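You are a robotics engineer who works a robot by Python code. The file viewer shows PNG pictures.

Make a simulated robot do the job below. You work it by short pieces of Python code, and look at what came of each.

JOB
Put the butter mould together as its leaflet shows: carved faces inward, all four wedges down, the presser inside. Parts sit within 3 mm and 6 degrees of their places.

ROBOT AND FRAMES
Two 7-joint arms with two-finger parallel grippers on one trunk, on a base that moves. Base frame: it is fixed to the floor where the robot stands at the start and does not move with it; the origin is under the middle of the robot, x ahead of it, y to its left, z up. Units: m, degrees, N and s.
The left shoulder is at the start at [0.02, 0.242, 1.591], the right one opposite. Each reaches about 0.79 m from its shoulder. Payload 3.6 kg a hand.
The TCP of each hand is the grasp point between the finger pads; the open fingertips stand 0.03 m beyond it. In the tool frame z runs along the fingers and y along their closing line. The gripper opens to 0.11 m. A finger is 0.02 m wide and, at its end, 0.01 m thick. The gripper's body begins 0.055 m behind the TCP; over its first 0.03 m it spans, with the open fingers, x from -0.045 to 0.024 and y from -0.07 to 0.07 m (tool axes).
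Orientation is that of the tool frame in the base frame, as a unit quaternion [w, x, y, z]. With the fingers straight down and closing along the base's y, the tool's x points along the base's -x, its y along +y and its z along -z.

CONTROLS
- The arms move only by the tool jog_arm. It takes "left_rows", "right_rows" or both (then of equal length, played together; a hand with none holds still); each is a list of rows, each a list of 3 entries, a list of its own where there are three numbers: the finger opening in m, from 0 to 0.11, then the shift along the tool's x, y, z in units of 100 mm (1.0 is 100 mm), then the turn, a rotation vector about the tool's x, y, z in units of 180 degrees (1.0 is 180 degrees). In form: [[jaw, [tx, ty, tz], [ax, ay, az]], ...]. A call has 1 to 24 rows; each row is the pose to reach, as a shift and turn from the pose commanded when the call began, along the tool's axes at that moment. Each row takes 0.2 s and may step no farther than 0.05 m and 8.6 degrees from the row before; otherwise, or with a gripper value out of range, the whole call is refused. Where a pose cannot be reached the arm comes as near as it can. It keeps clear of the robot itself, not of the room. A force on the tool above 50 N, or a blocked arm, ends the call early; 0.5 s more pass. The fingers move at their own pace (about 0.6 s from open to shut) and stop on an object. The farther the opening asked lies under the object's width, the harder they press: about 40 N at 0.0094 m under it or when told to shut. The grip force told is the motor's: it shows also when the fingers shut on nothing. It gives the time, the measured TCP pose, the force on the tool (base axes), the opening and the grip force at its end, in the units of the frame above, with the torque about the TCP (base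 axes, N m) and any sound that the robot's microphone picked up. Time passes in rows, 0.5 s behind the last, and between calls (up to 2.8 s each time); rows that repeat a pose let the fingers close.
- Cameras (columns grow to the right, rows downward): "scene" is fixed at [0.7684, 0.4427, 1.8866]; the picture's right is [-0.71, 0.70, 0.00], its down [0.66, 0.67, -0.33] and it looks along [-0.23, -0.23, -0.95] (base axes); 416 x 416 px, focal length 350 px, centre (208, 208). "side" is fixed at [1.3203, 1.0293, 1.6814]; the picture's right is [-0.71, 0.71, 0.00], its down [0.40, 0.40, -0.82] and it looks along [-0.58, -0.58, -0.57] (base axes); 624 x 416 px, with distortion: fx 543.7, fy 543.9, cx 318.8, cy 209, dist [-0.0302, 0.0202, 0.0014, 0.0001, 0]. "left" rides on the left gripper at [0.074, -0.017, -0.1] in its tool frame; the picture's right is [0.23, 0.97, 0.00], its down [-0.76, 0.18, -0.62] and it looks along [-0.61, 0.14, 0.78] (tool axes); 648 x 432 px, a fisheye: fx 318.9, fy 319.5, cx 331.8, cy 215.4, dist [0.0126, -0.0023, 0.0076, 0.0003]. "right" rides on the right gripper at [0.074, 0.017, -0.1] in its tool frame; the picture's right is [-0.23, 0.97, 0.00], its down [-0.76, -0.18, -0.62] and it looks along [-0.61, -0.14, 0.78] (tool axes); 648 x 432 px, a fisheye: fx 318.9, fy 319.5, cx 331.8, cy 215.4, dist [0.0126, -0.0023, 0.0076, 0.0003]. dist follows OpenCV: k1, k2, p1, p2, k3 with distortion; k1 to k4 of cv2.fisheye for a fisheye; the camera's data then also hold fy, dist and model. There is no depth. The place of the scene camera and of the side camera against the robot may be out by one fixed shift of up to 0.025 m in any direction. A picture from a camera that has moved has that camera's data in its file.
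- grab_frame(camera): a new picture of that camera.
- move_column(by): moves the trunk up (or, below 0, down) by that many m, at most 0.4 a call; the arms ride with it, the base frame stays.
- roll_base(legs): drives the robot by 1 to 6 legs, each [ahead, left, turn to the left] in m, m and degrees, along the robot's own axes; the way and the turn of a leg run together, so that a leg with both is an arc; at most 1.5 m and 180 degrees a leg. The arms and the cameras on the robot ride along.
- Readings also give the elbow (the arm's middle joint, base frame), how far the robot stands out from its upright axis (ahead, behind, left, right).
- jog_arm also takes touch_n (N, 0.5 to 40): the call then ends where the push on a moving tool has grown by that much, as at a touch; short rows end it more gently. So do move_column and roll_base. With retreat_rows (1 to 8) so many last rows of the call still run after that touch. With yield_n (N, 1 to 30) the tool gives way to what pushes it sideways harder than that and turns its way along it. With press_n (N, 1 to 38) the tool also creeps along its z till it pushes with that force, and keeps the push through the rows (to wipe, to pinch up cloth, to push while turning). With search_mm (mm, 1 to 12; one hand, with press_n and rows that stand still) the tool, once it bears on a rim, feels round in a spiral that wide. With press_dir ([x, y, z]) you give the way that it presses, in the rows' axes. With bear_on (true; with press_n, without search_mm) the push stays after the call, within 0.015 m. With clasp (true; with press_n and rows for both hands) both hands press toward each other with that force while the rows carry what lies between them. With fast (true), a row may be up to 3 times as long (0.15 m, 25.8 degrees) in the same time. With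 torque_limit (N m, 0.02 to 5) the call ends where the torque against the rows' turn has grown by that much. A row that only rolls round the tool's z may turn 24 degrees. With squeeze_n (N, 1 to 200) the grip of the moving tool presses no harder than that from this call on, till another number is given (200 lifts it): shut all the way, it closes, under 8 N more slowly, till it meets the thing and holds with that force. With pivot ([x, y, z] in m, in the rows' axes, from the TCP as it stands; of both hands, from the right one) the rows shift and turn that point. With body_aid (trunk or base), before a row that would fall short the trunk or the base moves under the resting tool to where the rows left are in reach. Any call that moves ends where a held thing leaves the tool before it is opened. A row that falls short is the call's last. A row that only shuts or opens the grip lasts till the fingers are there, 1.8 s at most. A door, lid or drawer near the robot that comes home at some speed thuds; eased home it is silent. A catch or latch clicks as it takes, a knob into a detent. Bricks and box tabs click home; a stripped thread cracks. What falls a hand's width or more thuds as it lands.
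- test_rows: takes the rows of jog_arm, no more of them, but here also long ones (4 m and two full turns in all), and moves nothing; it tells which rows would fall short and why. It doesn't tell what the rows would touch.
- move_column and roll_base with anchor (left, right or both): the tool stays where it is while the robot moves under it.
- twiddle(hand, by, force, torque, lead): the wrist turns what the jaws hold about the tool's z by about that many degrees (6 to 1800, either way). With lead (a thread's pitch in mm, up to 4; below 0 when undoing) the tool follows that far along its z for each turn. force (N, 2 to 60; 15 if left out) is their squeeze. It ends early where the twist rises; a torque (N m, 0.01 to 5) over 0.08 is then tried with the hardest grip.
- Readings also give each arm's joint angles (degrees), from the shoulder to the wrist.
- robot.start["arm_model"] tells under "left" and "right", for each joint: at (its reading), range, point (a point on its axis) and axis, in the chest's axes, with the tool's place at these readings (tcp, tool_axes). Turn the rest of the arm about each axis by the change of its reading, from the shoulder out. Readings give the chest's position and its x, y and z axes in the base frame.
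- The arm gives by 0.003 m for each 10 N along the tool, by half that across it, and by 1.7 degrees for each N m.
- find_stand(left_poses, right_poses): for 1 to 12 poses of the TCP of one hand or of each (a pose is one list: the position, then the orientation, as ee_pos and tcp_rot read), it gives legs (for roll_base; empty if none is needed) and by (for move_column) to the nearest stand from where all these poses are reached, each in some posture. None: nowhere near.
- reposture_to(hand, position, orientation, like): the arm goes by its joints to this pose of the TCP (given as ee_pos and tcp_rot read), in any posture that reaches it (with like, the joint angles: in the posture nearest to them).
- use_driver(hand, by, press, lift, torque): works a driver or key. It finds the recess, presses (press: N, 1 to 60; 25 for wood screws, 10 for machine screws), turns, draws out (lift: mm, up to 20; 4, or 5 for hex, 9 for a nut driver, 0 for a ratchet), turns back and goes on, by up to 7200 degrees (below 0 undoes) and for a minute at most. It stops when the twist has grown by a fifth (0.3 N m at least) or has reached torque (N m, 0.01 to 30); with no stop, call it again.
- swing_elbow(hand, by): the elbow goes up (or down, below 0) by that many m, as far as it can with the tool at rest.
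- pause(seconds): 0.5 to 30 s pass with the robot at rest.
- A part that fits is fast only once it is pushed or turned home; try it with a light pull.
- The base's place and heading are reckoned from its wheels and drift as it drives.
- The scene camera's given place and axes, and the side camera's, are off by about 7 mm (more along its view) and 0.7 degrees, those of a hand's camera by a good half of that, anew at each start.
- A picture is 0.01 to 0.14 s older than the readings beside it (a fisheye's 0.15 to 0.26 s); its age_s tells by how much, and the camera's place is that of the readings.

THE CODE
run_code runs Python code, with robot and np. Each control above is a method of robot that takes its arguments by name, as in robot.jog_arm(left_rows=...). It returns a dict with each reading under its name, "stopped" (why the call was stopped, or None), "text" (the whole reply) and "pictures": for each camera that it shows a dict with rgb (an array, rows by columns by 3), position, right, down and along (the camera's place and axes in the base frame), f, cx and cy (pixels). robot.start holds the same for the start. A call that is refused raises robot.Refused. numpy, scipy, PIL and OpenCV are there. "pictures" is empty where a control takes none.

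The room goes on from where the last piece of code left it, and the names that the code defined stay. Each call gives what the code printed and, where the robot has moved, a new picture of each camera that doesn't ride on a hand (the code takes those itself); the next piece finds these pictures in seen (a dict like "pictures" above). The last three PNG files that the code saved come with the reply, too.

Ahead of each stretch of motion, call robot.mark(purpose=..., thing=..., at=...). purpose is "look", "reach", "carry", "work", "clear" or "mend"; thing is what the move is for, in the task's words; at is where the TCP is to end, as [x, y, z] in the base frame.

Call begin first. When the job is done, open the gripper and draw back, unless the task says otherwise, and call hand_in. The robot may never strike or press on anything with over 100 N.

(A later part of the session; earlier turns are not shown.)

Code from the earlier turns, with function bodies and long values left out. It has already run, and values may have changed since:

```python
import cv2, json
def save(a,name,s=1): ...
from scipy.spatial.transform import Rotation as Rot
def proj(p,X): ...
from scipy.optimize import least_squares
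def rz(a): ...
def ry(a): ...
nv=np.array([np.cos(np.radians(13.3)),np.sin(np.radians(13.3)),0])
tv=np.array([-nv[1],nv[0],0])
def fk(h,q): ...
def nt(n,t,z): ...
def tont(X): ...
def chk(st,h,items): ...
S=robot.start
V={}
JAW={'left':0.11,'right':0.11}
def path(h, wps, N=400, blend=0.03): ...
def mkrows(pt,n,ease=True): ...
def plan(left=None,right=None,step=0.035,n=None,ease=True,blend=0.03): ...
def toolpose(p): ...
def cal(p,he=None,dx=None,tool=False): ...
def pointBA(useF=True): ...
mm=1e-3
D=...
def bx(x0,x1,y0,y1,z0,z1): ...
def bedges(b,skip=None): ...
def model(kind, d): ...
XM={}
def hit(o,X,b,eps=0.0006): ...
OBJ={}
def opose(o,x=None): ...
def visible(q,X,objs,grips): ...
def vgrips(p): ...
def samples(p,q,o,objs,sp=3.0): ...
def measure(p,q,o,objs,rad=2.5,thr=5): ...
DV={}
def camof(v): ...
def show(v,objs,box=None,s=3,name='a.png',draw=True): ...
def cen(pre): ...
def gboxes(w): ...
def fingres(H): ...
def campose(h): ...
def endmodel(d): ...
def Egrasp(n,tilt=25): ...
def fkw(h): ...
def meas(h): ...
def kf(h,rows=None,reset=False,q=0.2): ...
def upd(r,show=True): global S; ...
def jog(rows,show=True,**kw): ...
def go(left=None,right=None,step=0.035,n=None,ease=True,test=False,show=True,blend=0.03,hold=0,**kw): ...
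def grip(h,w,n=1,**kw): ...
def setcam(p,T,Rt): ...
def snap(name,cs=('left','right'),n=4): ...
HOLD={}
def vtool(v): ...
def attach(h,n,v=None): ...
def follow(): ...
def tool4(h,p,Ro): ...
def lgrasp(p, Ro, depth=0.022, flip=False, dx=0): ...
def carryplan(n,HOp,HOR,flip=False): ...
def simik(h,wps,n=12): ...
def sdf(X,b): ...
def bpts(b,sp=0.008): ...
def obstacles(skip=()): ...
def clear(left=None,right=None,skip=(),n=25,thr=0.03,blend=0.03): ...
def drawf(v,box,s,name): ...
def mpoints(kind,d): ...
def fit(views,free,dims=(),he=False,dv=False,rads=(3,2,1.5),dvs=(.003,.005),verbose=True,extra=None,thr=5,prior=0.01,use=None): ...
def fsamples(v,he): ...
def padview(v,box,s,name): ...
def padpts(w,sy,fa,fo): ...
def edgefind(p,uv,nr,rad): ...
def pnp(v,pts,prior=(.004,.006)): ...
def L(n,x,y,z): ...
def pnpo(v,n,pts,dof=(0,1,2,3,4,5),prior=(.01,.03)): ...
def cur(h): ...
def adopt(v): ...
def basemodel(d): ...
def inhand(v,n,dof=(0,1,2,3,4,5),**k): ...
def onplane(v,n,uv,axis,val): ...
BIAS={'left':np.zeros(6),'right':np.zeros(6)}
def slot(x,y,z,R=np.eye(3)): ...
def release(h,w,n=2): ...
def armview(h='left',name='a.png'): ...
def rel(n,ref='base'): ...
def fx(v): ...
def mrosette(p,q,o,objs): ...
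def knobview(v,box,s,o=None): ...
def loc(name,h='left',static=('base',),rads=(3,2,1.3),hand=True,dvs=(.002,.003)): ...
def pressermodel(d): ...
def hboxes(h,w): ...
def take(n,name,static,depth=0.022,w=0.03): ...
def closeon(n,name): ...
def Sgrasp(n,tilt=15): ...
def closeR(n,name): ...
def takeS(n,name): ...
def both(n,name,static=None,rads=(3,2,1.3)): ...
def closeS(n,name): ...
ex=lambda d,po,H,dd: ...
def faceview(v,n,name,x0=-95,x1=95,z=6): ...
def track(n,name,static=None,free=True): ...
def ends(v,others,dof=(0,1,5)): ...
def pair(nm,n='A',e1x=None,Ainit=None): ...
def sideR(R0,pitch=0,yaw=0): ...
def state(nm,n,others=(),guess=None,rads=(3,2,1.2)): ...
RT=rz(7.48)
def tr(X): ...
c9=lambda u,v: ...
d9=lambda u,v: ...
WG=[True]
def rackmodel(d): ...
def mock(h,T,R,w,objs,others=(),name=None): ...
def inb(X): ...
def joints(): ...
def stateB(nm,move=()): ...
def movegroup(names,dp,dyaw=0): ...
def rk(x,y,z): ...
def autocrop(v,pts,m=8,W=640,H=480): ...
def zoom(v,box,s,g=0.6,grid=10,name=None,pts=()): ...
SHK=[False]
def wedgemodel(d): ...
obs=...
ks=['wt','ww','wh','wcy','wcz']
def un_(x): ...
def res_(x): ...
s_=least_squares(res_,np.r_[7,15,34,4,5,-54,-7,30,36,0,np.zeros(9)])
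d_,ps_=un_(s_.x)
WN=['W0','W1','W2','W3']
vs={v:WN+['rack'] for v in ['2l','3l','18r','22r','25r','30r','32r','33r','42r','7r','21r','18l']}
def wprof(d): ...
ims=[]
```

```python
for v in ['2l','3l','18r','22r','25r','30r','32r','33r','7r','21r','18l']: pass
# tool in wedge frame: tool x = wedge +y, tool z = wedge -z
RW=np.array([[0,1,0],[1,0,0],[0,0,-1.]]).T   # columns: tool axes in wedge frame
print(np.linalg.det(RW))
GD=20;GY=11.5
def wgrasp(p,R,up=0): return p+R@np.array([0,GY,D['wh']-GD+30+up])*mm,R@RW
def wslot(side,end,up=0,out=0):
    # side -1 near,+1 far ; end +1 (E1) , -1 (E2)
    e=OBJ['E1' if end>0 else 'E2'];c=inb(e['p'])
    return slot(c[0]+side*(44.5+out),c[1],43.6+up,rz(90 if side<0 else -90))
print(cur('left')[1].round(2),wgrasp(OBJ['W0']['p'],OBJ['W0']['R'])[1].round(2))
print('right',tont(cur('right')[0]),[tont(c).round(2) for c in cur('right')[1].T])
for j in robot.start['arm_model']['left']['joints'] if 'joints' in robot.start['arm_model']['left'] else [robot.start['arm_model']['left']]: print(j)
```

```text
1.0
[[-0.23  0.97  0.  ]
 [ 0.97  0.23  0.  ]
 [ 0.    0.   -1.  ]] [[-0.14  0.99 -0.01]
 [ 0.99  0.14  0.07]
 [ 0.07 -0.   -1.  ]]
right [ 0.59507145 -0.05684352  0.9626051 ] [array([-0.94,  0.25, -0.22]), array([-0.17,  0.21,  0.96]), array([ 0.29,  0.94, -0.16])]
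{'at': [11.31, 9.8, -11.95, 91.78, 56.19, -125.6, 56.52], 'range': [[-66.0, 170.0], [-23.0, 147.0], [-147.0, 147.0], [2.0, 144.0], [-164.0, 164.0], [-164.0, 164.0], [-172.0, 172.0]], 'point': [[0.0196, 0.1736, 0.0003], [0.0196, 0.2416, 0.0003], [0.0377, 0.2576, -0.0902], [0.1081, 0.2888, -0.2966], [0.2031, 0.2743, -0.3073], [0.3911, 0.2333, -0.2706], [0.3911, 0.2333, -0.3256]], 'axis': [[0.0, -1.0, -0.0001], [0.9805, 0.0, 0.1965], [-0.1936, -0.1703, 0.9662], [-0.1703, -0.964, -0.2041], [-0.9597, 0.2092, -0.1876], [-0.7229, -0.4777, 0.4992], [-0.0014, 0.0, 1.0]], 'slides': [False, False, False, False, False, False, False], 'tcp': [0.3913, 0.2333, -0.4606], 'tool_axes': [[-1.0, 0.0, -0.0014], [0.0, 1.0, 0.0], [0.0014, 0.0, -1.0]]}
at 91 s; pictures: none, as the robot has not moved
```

```python
def clearat(st,hs=('left',),skip=(),thr=0.04):
    O=obstacles(set(skip));out={}
    parts=lambda h:[(k,st[h][0],st[h][1],b) for k,bs in hboxes(h,st[h][2]).items() for b in bs]
    for h in hs:
        o='left' if h=='right' else 'right';OO=O+([(o[0]+'.'+k,T,R,b) for k,T,R,b in parts(o)] if o in st else [])
        for k,T,R,b in parts(h):
            X=bpts(b)@R.T+T
            for nm,p,Ro,bb in OO:
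                d=sdf((X-p)@Ro,bb).min();key=(h[0]+'.'+k,nm)
                if d<out.get(key,thr): out[key]=d
    print('   ',[(k[0],k[1],round(float(v)*1e3,1)) for k,v in sorted(out.items(),key=lambda kv:kv[1])][:9])
Tr,Rr=cur('right')
RrW=rz(6)@Rr;TrW=nt(0.535,-0.19,0.965)
simik('right',[(TrW,RrW)])
for w in WN:
    T,R=wgrasp(OBJ[w]['p'],OBJ[w]['R']);print(w,tont(T).round(3));simik('left',[(T,R)]);clearat({'left':(T,R,0.022),'right':(TrW,RrW,0.076)},skip=[w])
T0,R0=wgrasp(OBJ['W1']['p'],OBJ['W1']['R'])
for sd in(-1,1):
  for en in(-1,1):
    for up in(45,0):
        T,R=wgrasp(*wslot(sd,en,up));print(sd,en,up,tont(T).round(3));simik('left',[(T0,R0),(T,R)],n=20);clearat({'left':(T,R,0.022),'right':(TrW,RrW,0.076)},skip=WN)
```

```text
right err 0.0000 [  3.  29. -15.  97. 129. -73.  10.] elbow [ 0.221 -0.445  1.029]
W0 [ 0.538 -0.054  0.882]
left err 0.0000 [  34.    0.  -55.   83.   70. -130.    6.] elbow [0.362 0.162 1.045]
    [('l.fing', 'W1', 5.7), ('l.tips', 'rack', 7.1), ('l.tips', 'W1', 11.7), ('l.fing', 'rack', 22.9)]
W1 [ 0.574 -0.058  0.882]
left err 0.0000 [  42.   -1.  -58.   73.   71. -122.    0.] elbow [0.395 0.156 1.07 ]
    [('l.fing', 'W0', 5.7), ('l.fing', 'W2', 5.9), ('l.tips', 'rack', 6.8), ('l.tips', 'W0', 11.7), ('l.tips', 'W2', 11.8), ('l.fing', 'rack', 22.6)]
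W2 [ 0.61  -0.061  0.882]
left err 0.0000 [  50.   -3.  -64.   61.   74. -112.   -6.] elbow [0.423 0.143 1.101]
    [('l.fing', 'W3', 5.7), ('l.fing', 'W1', 5.9), ('l.tips', 'rack', 6.5), ('l.tips', 'W3', 11.7), ('l.tips', 'W1', 11.8), ('l.fing', 'rack', 22.3)]
W3 [ 0.646 -0.065  0.882]
left err 0.0000 [  58.   -7.  -69.   46.   76. -101.  -15.] elbow [0.443 0.121 1.134]
    [('l.fing', 'W2', 5.7), ('l.tips', 'rack', 6.9), ('l.tips', 'W2', 11.7), ('l.fing', 'rack', 22.8)]
-1 -1 45 [0.562 0.09  0.946]
left err 0.0000 [  36.   23.  -45.  103.   93. -139.  102.] elbow [0.363 0.288 1.066]
    []
-1 -1 0 [0.562 0.09  0.901]
left err 0.0000 [  26.   14.  -34.   97.   77. -137.   88.] elbow [0.326 0.246 1.03 ]
    [('l.tips', 'A', 2.1), ('l.fing', 'A', 11.8), ('l.tips', 'E2', 14.6), ('l.fing', 'E2', 18.7)]
-1 1 45 [0.562 0.217 0.946]
left err 0.0000 [  27.   35.  -28.  105.   94. -136.   84.] elbow [0.315 0.352 1.072]
    [('l.body', 'leaflet', -1.4)]
-1 1 0 [0.562 0.217 0.901]
left err 0.0000 [  21.   28.  -22.  100.   81. -132.   72.] elbow [0.296 0.32  1.044]
    [('l.tips', 'A', 1.8), ('l.body', 'leaflet', 2.7), ('l.fing', 'A', 12.0), ('l.tips', 'E1', 14.6), ('l.fing', 'E1', 18.7), ('l.wrist', 'leaflet', 24.6)]
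1 -1 45 [0.674 0.09  0.946]
left err 0.0000 [  54.   16.  -51.   71.   86. -119. -101.] elbow [0.434 0.251 1.122]
    []
1 -1 0 [0.674 0.09  0.901]
left err 0.0000 [  52.   15.  -55.   64.   81. -109. -109.] elbow [0.43  0.245 1.115]
    [('l.tips', 'B', 1.9), ('l.fing', 'B', 12.2), ('l.tips', 'E2', 14.7), ('l.fing', 'E2', 18.7)]
1 1 45 [0.674 0.217 0.946]
left err 0.0000 [  49.   29.  -43.   74.   88. -119. -114.] elbow [0.405 0.321 1.124]
    []
1 1 0 [0.674 0.217 0.901]
left err 0.0000 [  49.   28.  -47.   67.   83. -108. -122.] elbow [0.403 0.314 1.117]
    [('l.tips', 'B', 2.2), ('l.fing', 'B', 12.2), ('l.tips', 'E1', 14.7), ('l.fing', 'E1', 18.7)]
at 91 s; pictures: none, as the robot has not moved
```

```python
follow();hb=HOLD.pop('left')
Tl,Rl=cur('left');JAWb=JAW['left'];JAW['left']=0.022
Th,Rh=wgrasp(OBJ['W0']['p'],OBJ['W0']['R'],32)
wl=[(Tl+[0,0,0.052],Rl,0.022),(Th+[0,0,0.022]+0.035*tv,Rh,0.022),(Th,Rh,0.022)]
wr=[(TrW,RrW),(TrW,RrW)]
clear(left=wl,right=wr[:1],n=40,thr=0.05)
go(left=wl,right=wr[:1],test=True)
a=mock('left',Th,Rh,0.022,list(OBJ.values()),[(TrW,RrW,0.076)])
T,R=wgrasp(*wslot(-1,-1,45))
b=mock('right',TrW,RrW,0.076,list(OBJ.values()),[(T,R,0.006)])
save(np.vstack([a,b]),'a.png')
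HOLD['left']=hb;JAW['left']=JAWb
print(tont(np.array(S['left_elbow'])))
```

```text
clearances: [('l.tips', 'B', (4.8), 0.0), ('l.fing', 'B', (4.8), 0.0), ('l.tips', 'W0', (14.3), 1.0), ('l.tips', 'W1', (16.9), 1.0), ('l.fing', 'W1', (28.7), 1.0), ('l.fing', 'W0', (29.1), 1.0), ('l.tips', 'A', (29.9), 0.49), ('l.tips', 'E2', (30.1), 0.41), ('l.tips', 'base', (33.1), 0.0), ('r.fing', 'W2', (36.1), 0.03), ('r.fing', 'W1', (38.4), 0.15), ('l.tips', 'rack', (38.9), 1.0), ('r.tips', 'W2', (40.4), 0.15), ('r.tips', 'W1', (40.5), 0.26), ('r.tips', 'l.body', (42.4), 1.0), ('l.body', 'r.tips', (42.4), 1.0), ('l.fing', 'A', (42.7), 0.0), ('l.fing', 'E2', (43.5), 0.0), ('r.fing', 'W3', (46.5), 0.0), ('l.tips', 'E1', (47.6), 0.0), ('l.fing', 'E1', (47.7), 0.0), ('l.fing', 'base', (49.1), 0.0), ('l.tips', 'W2', (49.4), 1.0)]
10 every row is in reach
[0.37828267 0.23271793 1.0581    ]
at 91 s; pictures: scene, side, a.png
```

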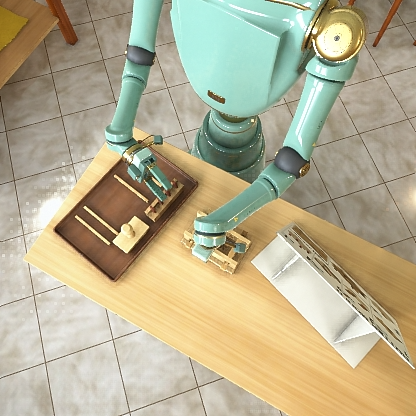

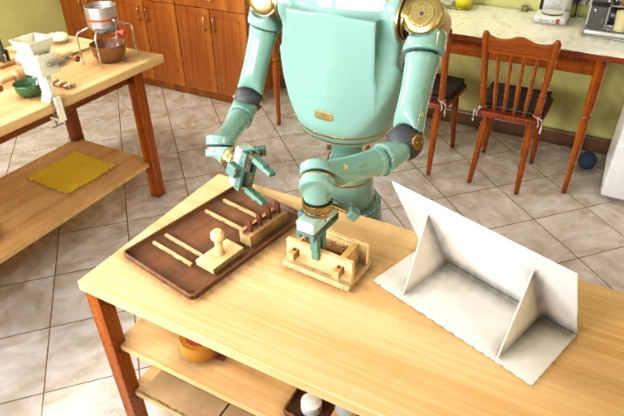

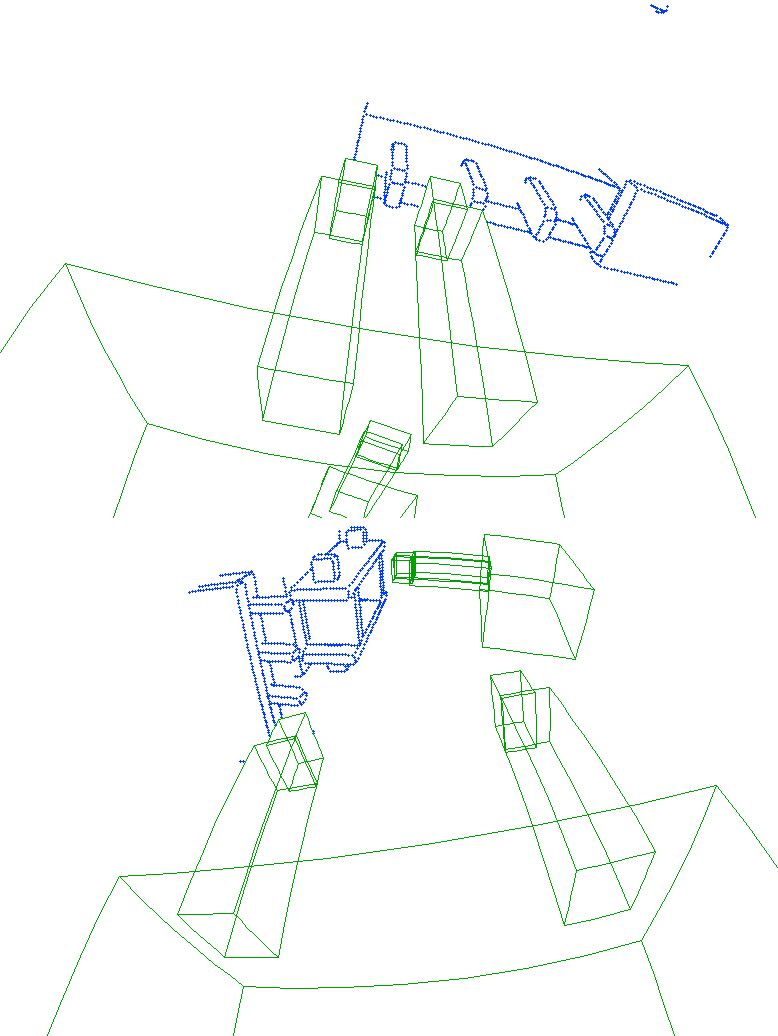

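```python
RrW=rz(10)@Rr;TrW=nt(0.53,-0.205,0.965)
robot.mark(purpose='clear',thing='far side of the mould',at=(Tl+[0,0,0.052]).tolist())
release('left',0.022,1);del HOLD['left']
ST=['base','E1','E2','A','B']
robot.mark(purpose='reach',thing='first wedge',at=Th.tolist())
r=go(left=wl,right=[(TrW,RrW)],step=0.033,hold=2)
snap('43')
ALL=list(OBJ.values())
show('43l',ALL,(200,0,648,300),2.8,'a.png');show('43r',ALL,(100,0,450,230),3.5,'b.png');
```

```text
t 94.6 stopped: None ["left joints allow a turn about the tool's z of: [190.0, 0.0]", "right joints allow a turn about the tool's z of: [190.0, -210.0]"] chest z 1.3053
  l nt [ 0.5385 -0.0581  0.9147] F [-0.6, 0.0, -0.2] T [0.01, 0.0, 0.01] w 0.022 g 0.0 q [27, -9, -41, 86, 67, -148, 8] el [0.331 0.119 1.03 ]
  r nt [ 0.5288 -0.2052  0.9622] F [-0.2, 0.7, 0.3] T [0.01, 0.0, 0.0] w 0.0759 g 0.1 q [5, 32, -16, 94, 135, -78, 9] el [ 0.226 -0.458  1.036]
at 95 s; pictures: scene, side, a.png, b.png
```

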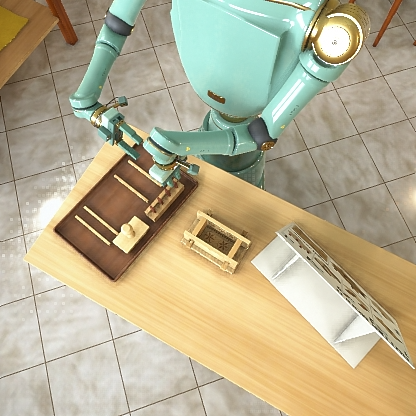

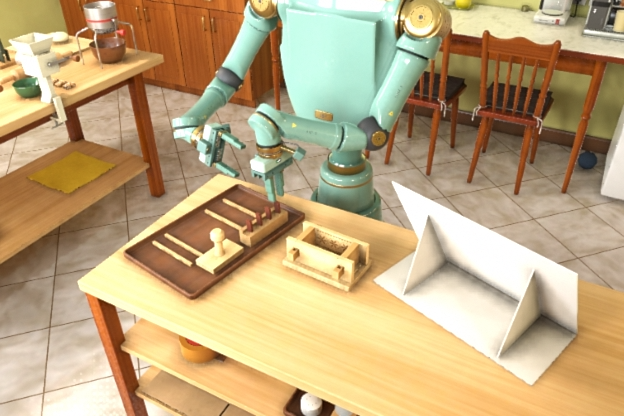

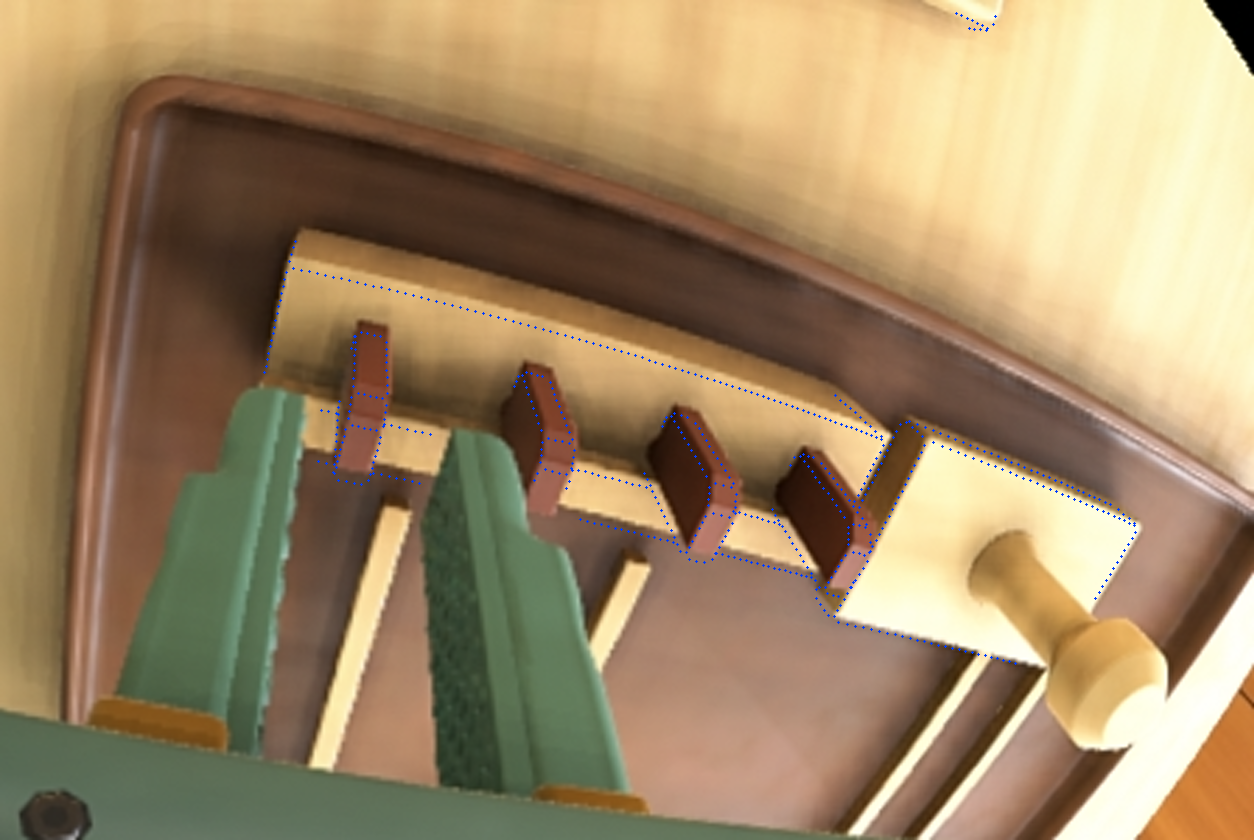

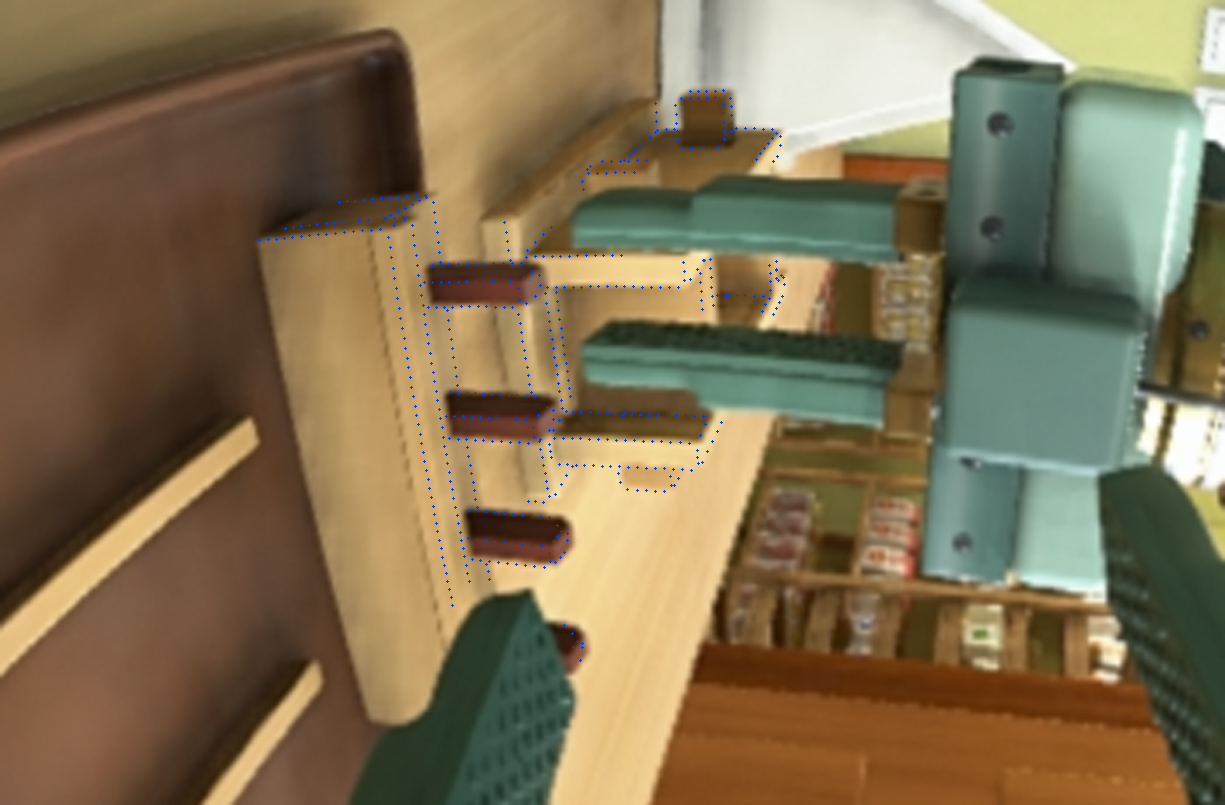

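```python
BM={h:BIAS[h].copy() for h in BIAS}
fit({'43l':WN+['rack']},{},dv=True,rads=(6,4,3,2,1.5),dvs=(.003,.004),use=WN)
fit({'43l':WN+['rack'],'43r':WN+['rack']},{},dv=True,rads=(2,1.5),dvs=(.003,.004))
show('43l',ALL,(280,80,540,230),4.8,'a.png');
T,R=vtool('43l');o=OBJ['W0'];print('W0 in tool',(R.T@(o['p']-T)/mm).round(2),Rot.from_matrix(R.T@o['R']@RW).as_rotvec(degrees=True).round(2))
```

```text
n 210 ros 0 rms 0.321
  43l [ 0.8  -2.33 -0.43 -2.4   2.87  0.76] sd [0.17 0.29 0.36 3.42 2.86 1.97]
n 577 ros 0 rms 0.284
  43l [ 0.82 -2.25 -0.18 -2.45  5.18  1.07] sd [0.15 0.23 0.24 2.96 2.12 1.08]
  43r [ 0.24 -0.96 -1.29 -0.4  -1.31  0.56] sd [0.62 0.77 0.67 3.65 2.76 3.29]
W0 in tool [-9.34 -0.47 77.16] [-0.32  0.05  0.09]
at 95 s; pictures: a.png
```

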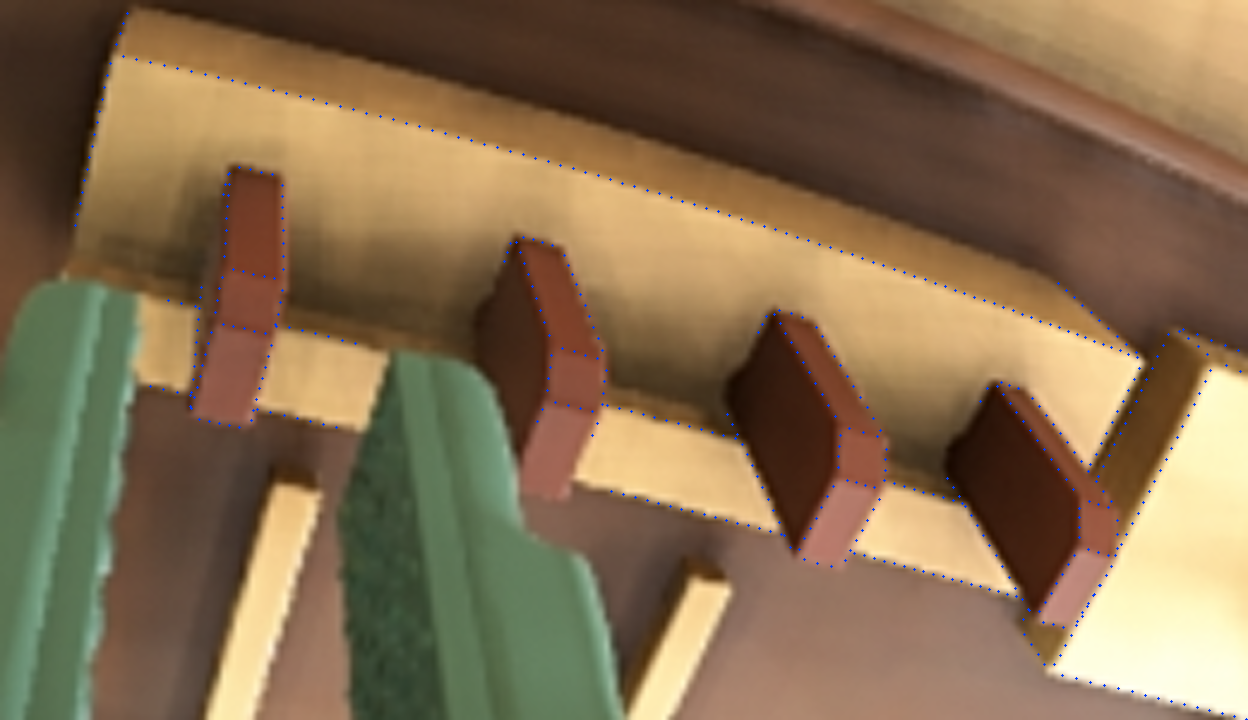

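```python
adopt('43l');BR=BIAS['left'].copy()
GD=16;GY=12
Tg,Rg=wgrasp(OBJ['W0']['p'],OBJ['W0']['R'])
Tu=wgrasp(OBJ['W0']['p'],OBJ['W0']['R'],40)[0]
Ts,Rs=wgrasp(*wslot(-1,-1,40,6))
print(tont(Tg),tont(Tu),tont(Ts))
go(left=[(Tg,Rg),(Tu,Rg),(Tu+0.03*tv+[0,0,0.015],Rg),(Ts,Rs)],test=True)
Tf,Rf=wgrasp(*wslot(1,-1,40,6))
go(left=[(Tg,Rg),(Tu,Rg),(Tu+0.03*tv+[0,0,0.015],Rg),(Tf,Rf)],test=True)
print(S['text'])
```

```text
bias left [ 1.7 -0.5  0.8 -4.5 -0.8  1.5]
[ 0.53822128 -0.05371958  0.88603808] [ 0.53799456 -0.05655845  0.92593656] [0.55563848 0.09029946 0.94534956]
21 every row is in reach
19 every row is in reach
time_s: 94.6
left_ee_pos: [0.5374, 0.0673, 0.9147]
left_tcp_rot: [-0.031, 0.656, 0.754, 0.022]
left_contact_force: [-0.6, 0.0, -0.2]
left_mean force: [-0.56, -0.17, -0.46]
left_ft_torque: [0.01, 0.0, 0.01]
left_width: 0.022
left_grip_force: 0.0
left_joint angles: [27.2, -9.0, -40.9, 86.5, 66.6, -148.3, 7.5]
left_elbow: [0.2945, 0.1919, 1.0305]
right_ee_pos: [0.5618, -0.0781, 0.9622]
right_tcp_rot: [0.042, -0.127, 0.749, 0.648]
right_contact_force: [-0.2, 0.7, 0.3]
right_mean force: [-0.22, 0.09, 0.34]
right_ft_torque: [0.01, 0.0, 0.0]
right_width: 0.0759
right_grip_force: 0.1
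right_joint angles: [4.6, 32.2, -16.0, 94.4, 135.0, -77.9, 8.6]
right_elbow: [0.3254, -0.3934, 1.0363]
left joints allow a turn about the tool's z of: [190.0, 0.0]
right joints allow a turn about the tool's z of: [190.0, -210.0]
trunk travel left (down, up): [-0.419, 0.344]
robot x, y, heading: [0.1563, -0.0186, 13.5]
stands out: [0.448, 0.318, 0.303, 0.473]
chest position: [0.1796, -0.0169, 1.3053]
chest axes: [[0.9692, 0.2383, -0.0626], [-0.2388, 0.9711, 0.0], [0.0608, 0.0149, 0.998]]
at 95 s; pictures: scene, side
```

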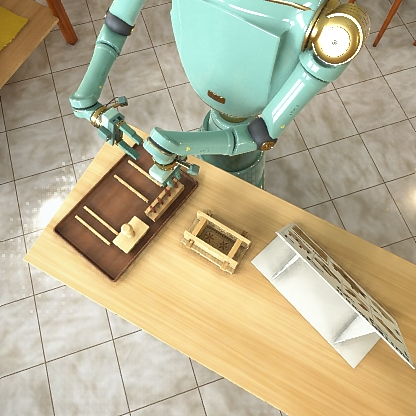

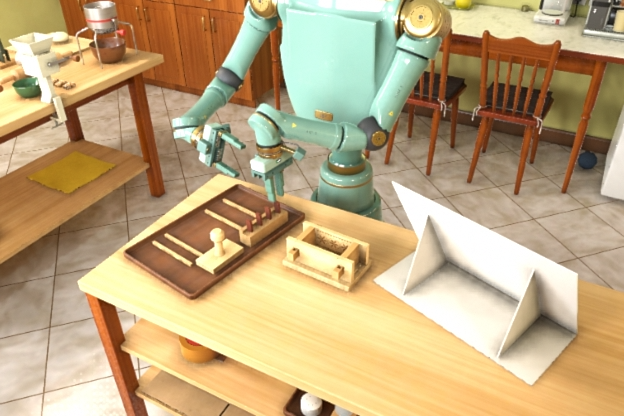

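```python
robot.mark(purpose='reach',thing='first wedge',at=Tg.tolist())
r=go(left=[(Tg,Rg,0.018)],n=3,show=False)
r=grip('left',0.0,1)
snap('44')
fit({'44l':WN+['rack']},{},dv=True,rads=(3,2,1.5),dvs=(.002,.003),use=WN[1:]+['rack'])
show('44l',ALL,(260,80,520,250),4.8,'a.png');show('44r',ALL,(160,0,380,200),4.5,'b.png');
T,R=vtool('44l');o=OBJ['W0'];print('W0 in tool',(R.T@(o['p']-T)/mm).round(2),Rot.from_matrix(R.T@o['R']@RW).as_rotvec(degrees=True).round(2))
```

```text
t 96.3 stopped: None ["left joints allow a turn about the tool's z of: [180.0, -20.0]"] chest z 1.3053
  l nt [ 0.5383 -0.0552  0.8868] F [0.2, 0.1, 0.6] T [-0.01, -0.02, -0.01] w 0.0058 g 40.3 q [28, -6, -45, 84, 62, -137, 2] el [0.334 0.134 1.033]
  r nt [ 0.5289 -0.2052  0.9623] F [0.6, 0.0, 0.2] T [0.03, 0.0, 0.0] w 0.0759 g 0.0 q [5, 32, -16, 94, 135, -78, 9] el [ 0.226 -0.458  1.036]
n 362 ros 0 rms 0.274
  44l [-0.31 -0.02 -0.86 -0.88  0.46 -0.63] sd [0.1  0.13 0.18 2.37 1.6  0.96]
W0 in tool [-10.96  -0.17  48.51] [0.11 0.11 0.02]
at 96 s; pictures: scene, side, a.png, b.png
```

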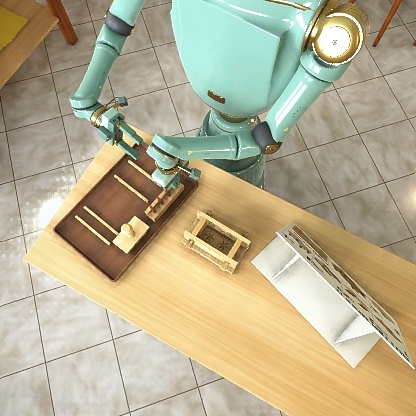

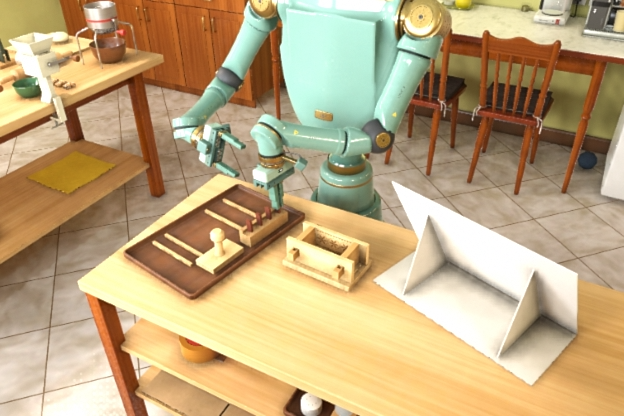

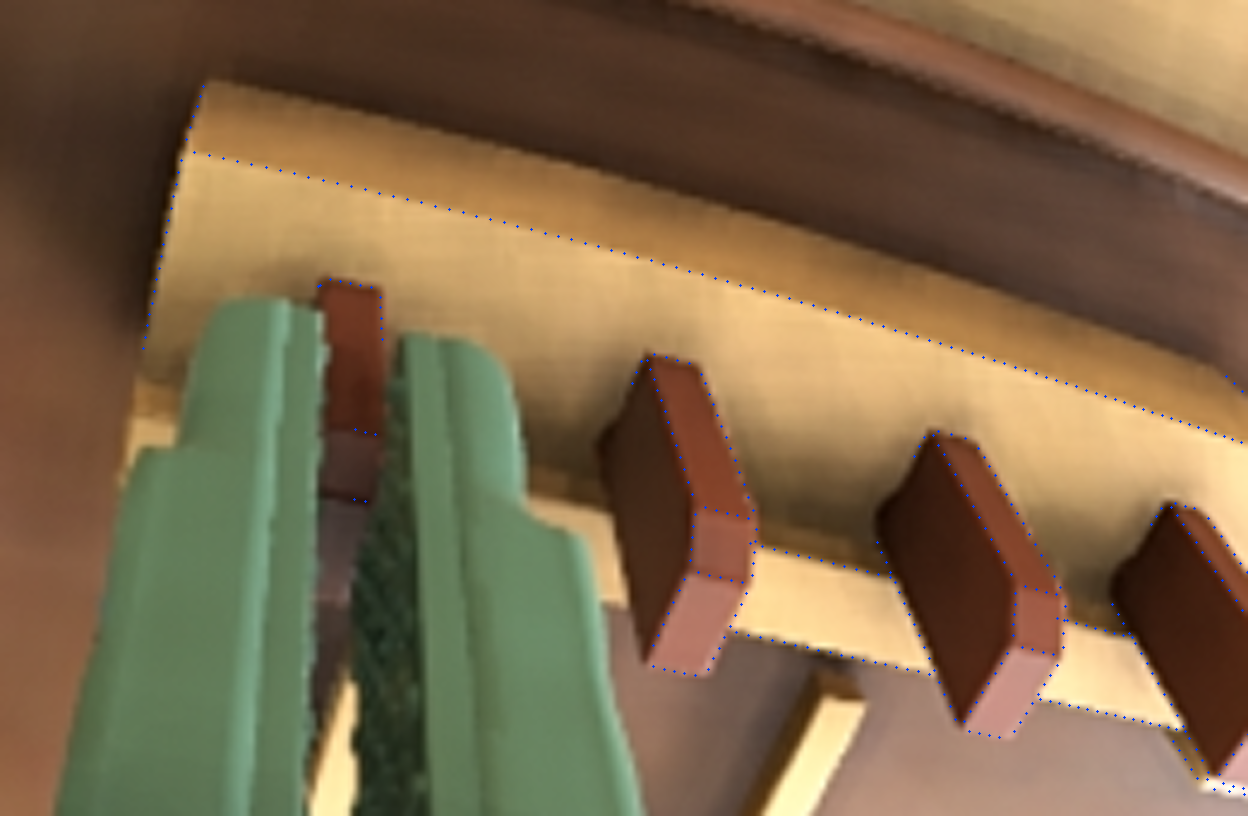

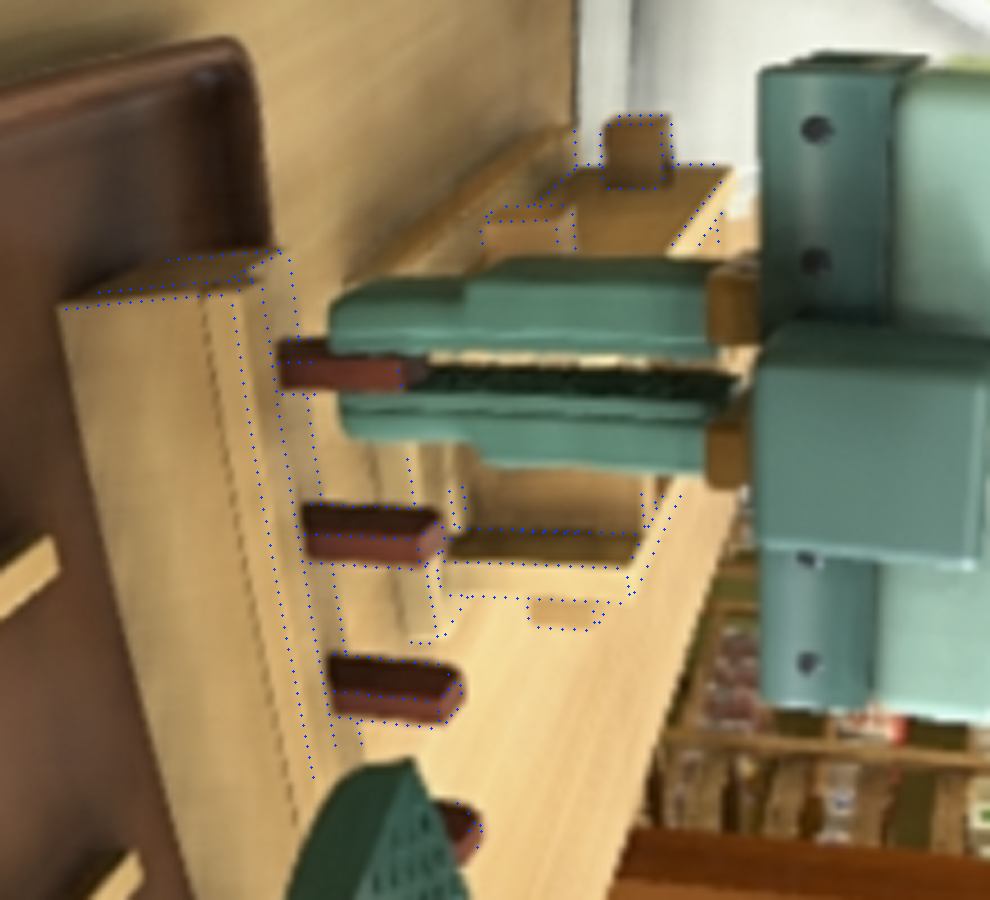

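```python
attach('left','W0','44l');adopt('44l')
D['wl']=31.0
# separate kind for wedges whose shank is visible
def wedgefull(d):
    SHK[0]=True;r=wedgemodel(d);SHK[0]=False;return r
XM['wedgef']=wedgefull;OBJ['W0']['k']='wedgef'
T,R=cur('left');Tu=T-R[:,2]*0.042
Ts,Rs=tool4('left',*wslot(-1,-1,41,5))
# aim in the mould's registration
dB=BIAS['left']-BM['left'];Ts2=Ts+dB[:3];Rs2=cv2.Rodrigues(dB[3:].copy())[0]@Rs
wl=[(Tu,R),(Tu+0.03*tv+[0,0,0.018],R),(Ts2+[0,0,0.004]-0.02*tv-0.006*nv,Rs2),(Ts2,Rs2)]
clear(left=wl,n=50,blend=0.015)
go(left=wl,test=True,blend=0.015)
```

```text
in hand [-10.96  -0.17  48.51] [-1.7989e+02 -1.1000e-01  9.0020e+01]
bias left [ 1.3 -0.5 -0.  -5.4 -0.4  0.8]
clearances: [('l.held', 'rack', (-8.1), 0.02), ('l.held', 'table', (4.7), 0.0), ('l.held', 'A', (6.1), 1.0), ('l.held', 'E2', (8.9), 1.0), ('l.tips', 'rack', (10.8), 0.0), ('l.fing', 'W1', (13.7), 0.0), ('l.tips', 'W1', (19.6), 0.0), ('l.fing', 'rack', (26.7), 0.0), ('l.held', 'W1', (29.4), 0.0)]
20 every row is in reach
at 96 s; pictures: scene, side
```

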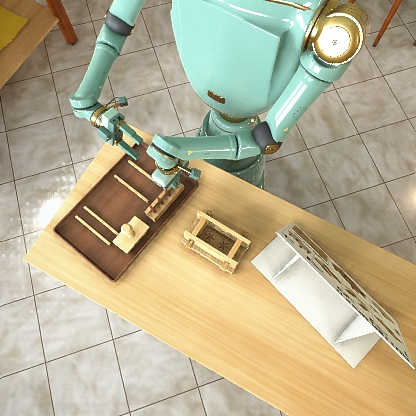

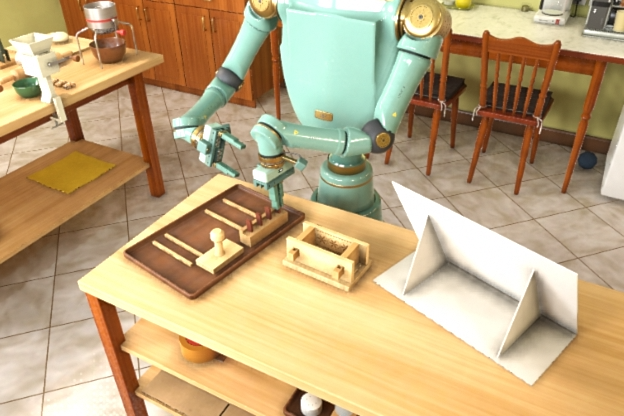

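```python
from scipy.interpolate import PchipInterpolator,CubicHermiteSpline
def flow(h,wps,start=None):
    # wps: (p,R,rows[,jaw]) -> list of poses
    p0,R0=start or cur(h);ts=[0];Y=[np.r_[p0,0,0,0,JAW[h]]]
    for w in wps:
        ts.append(ts[-1]+w[2]);Y.append(np.r_[w[0],Rot.from_matrix(w[1]@R0.T).as_rotvec(),w[3] if len(w)>3 else Y[-1][6]])
    Y=np.array(Y);ts=np.array(ts,float);dY=PchipInterpolator(ts,Y).derivative()(ts) if len(ts)>2 else np.repeat((Y[1:]-Y[:1])/ts[1],2,0)
    dY[0]=0.5*(Y[1]-Y[0])/(ts[1]-ts[0]);dY[-1]=0.3*(Y[-1]-Y[-2])/(ts[-1]-ts[-2])
    Z=CubicHermiteSpline(ts,Y,dY)(np.arange(1,int(ts[-1])+1))
    return [(z[:3],Rot.from_rotvec(z[3:6]).as_matrix()@R0,float(np.clip(z[6],0,.11))) for z in Z]
def torows(h,P):
    p0,R0=cur(h);return [[j,(R0.T@(p-p0)*10).tolist(),(Rot.from_matrix(R0.T@R).as_rotvec()/np.pi).tolist()] for p,R,j in P]
def steps(h,P):
    Q=[cur(h)]+[p[:2] for p in P]
    print(len(P),'rows; mm',[int(np.linalg.norm(b[0]-a[0])*1e3) for a,b in zip(Q,Q[1:])],'deg',[round(float(np.degrees(Rot.from_matrix(a[1].T@b[1]).magnitude())),1) for a,b in zip(Q,Q[1:])])
def chk(h,P,skip=(),thr=0.03):
    steps(h,P);clear(**{h:[(p,R,j) for p,R,j in P]},n=70,blend=0,skip=skip,thr=thr);print(robot.test_rows(**{h+'_rows':torows(h,P)})['text'])
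def run(h,P,hold=0,**kw):
    rw=torows(h,P);return jog({h+'_rows':rw+[rw[-1]]*hold},**kw)
P=flow('left',[(T-R[:,2]*0.036,R,3),(Tu+0.03*tv+[0,0,0.016],rz(14)@R,3),(Ts2+[0,0,0.002]-0.012*tv-0.003*nv,rz(-8)@Rs2,11),(Ts2,Rs2,2)])
chk('left',P)
```

```text
19 rows; mm [9, 13, 12, 11, 14, 12, 9, 10, 10, 10, 10, 10, 9, 9, 8, 8, 7, 7, 4] deg [0.0, 0.0, 0.0, 2.4, 5.6, 6.0, 5.7, 6.4, 6.9, 7.3, 7.5, 7.5, 7.4, 7.1, 6.6, 6.0, 5.2, 4.9, 3.1]
clearances: [('l.held', 'rack', (-8.0), 0.0), ('l.held', 'table', (4.7), 0.0), ('l.held', 'A', (6.1), 1.0), ('l.held', 'E2', (8.9), 1.0), ('l.tips', 'rack', (10.8), 0.0), ('l.fing', 'W1', (13.7), 0.0), ('l.tips', 'W1', (19.6), 0.0), ('l.fing', 'rack', (26.7), 0.0), ('l.held', 'W1', (29.4), 0.0)]
every row is in reach
at 96 s; pictures: scene, side
```

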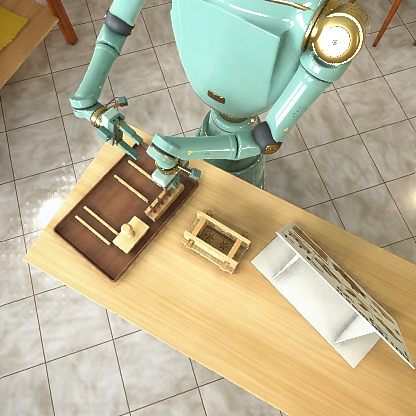

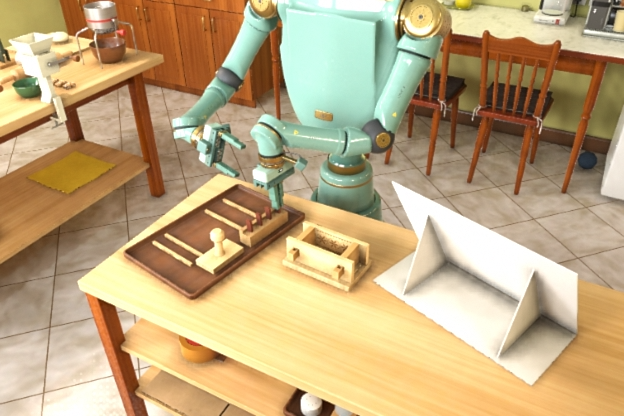

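```python
robot.mark(purpose='carry',thing='first wedge',at=Ts2.tolist())
r=run('left',P,hold=2)
BIAS['left']=BM['left'].copy();follow()
snap('45')
ALL=list(OBJ.values())
show('45l',ALL,(200,20,520,250),4,'a.png');
a=show('45r',ALL,(220,0,360,110),8,None);b=zoom('45r',(220,0,360,110),8,g=0.8)
save(a,'b.png');save(b,'c.png')
```

```text
t 100.6 stopped: None ["left joints allow a turn about the tool's z of: [280.0, -70.0]"] chest z 1.3059
  l nt [0.5573 0.0865 0.9465] F [-0.4, -0.5, -0.3] T [0.01, -0.02, 0.01] w 0.0057 g 39.8 q [42, 28, -54, 104, 95, -131, 103] el [0.378 0.31  1.091]
  r nt [ 0.5289 -0.2051  0.9623] F [0.1, 0.3, 0.0] T [0.02, 0.04, 0.02] w 0.0759 g 0.1 q [5, 32, -16, 94, 135, -78, 8] el [ 0.225 -0.456  1.036]
at 101 s; pictures: scene, side, a.png, b.png, c.png
```

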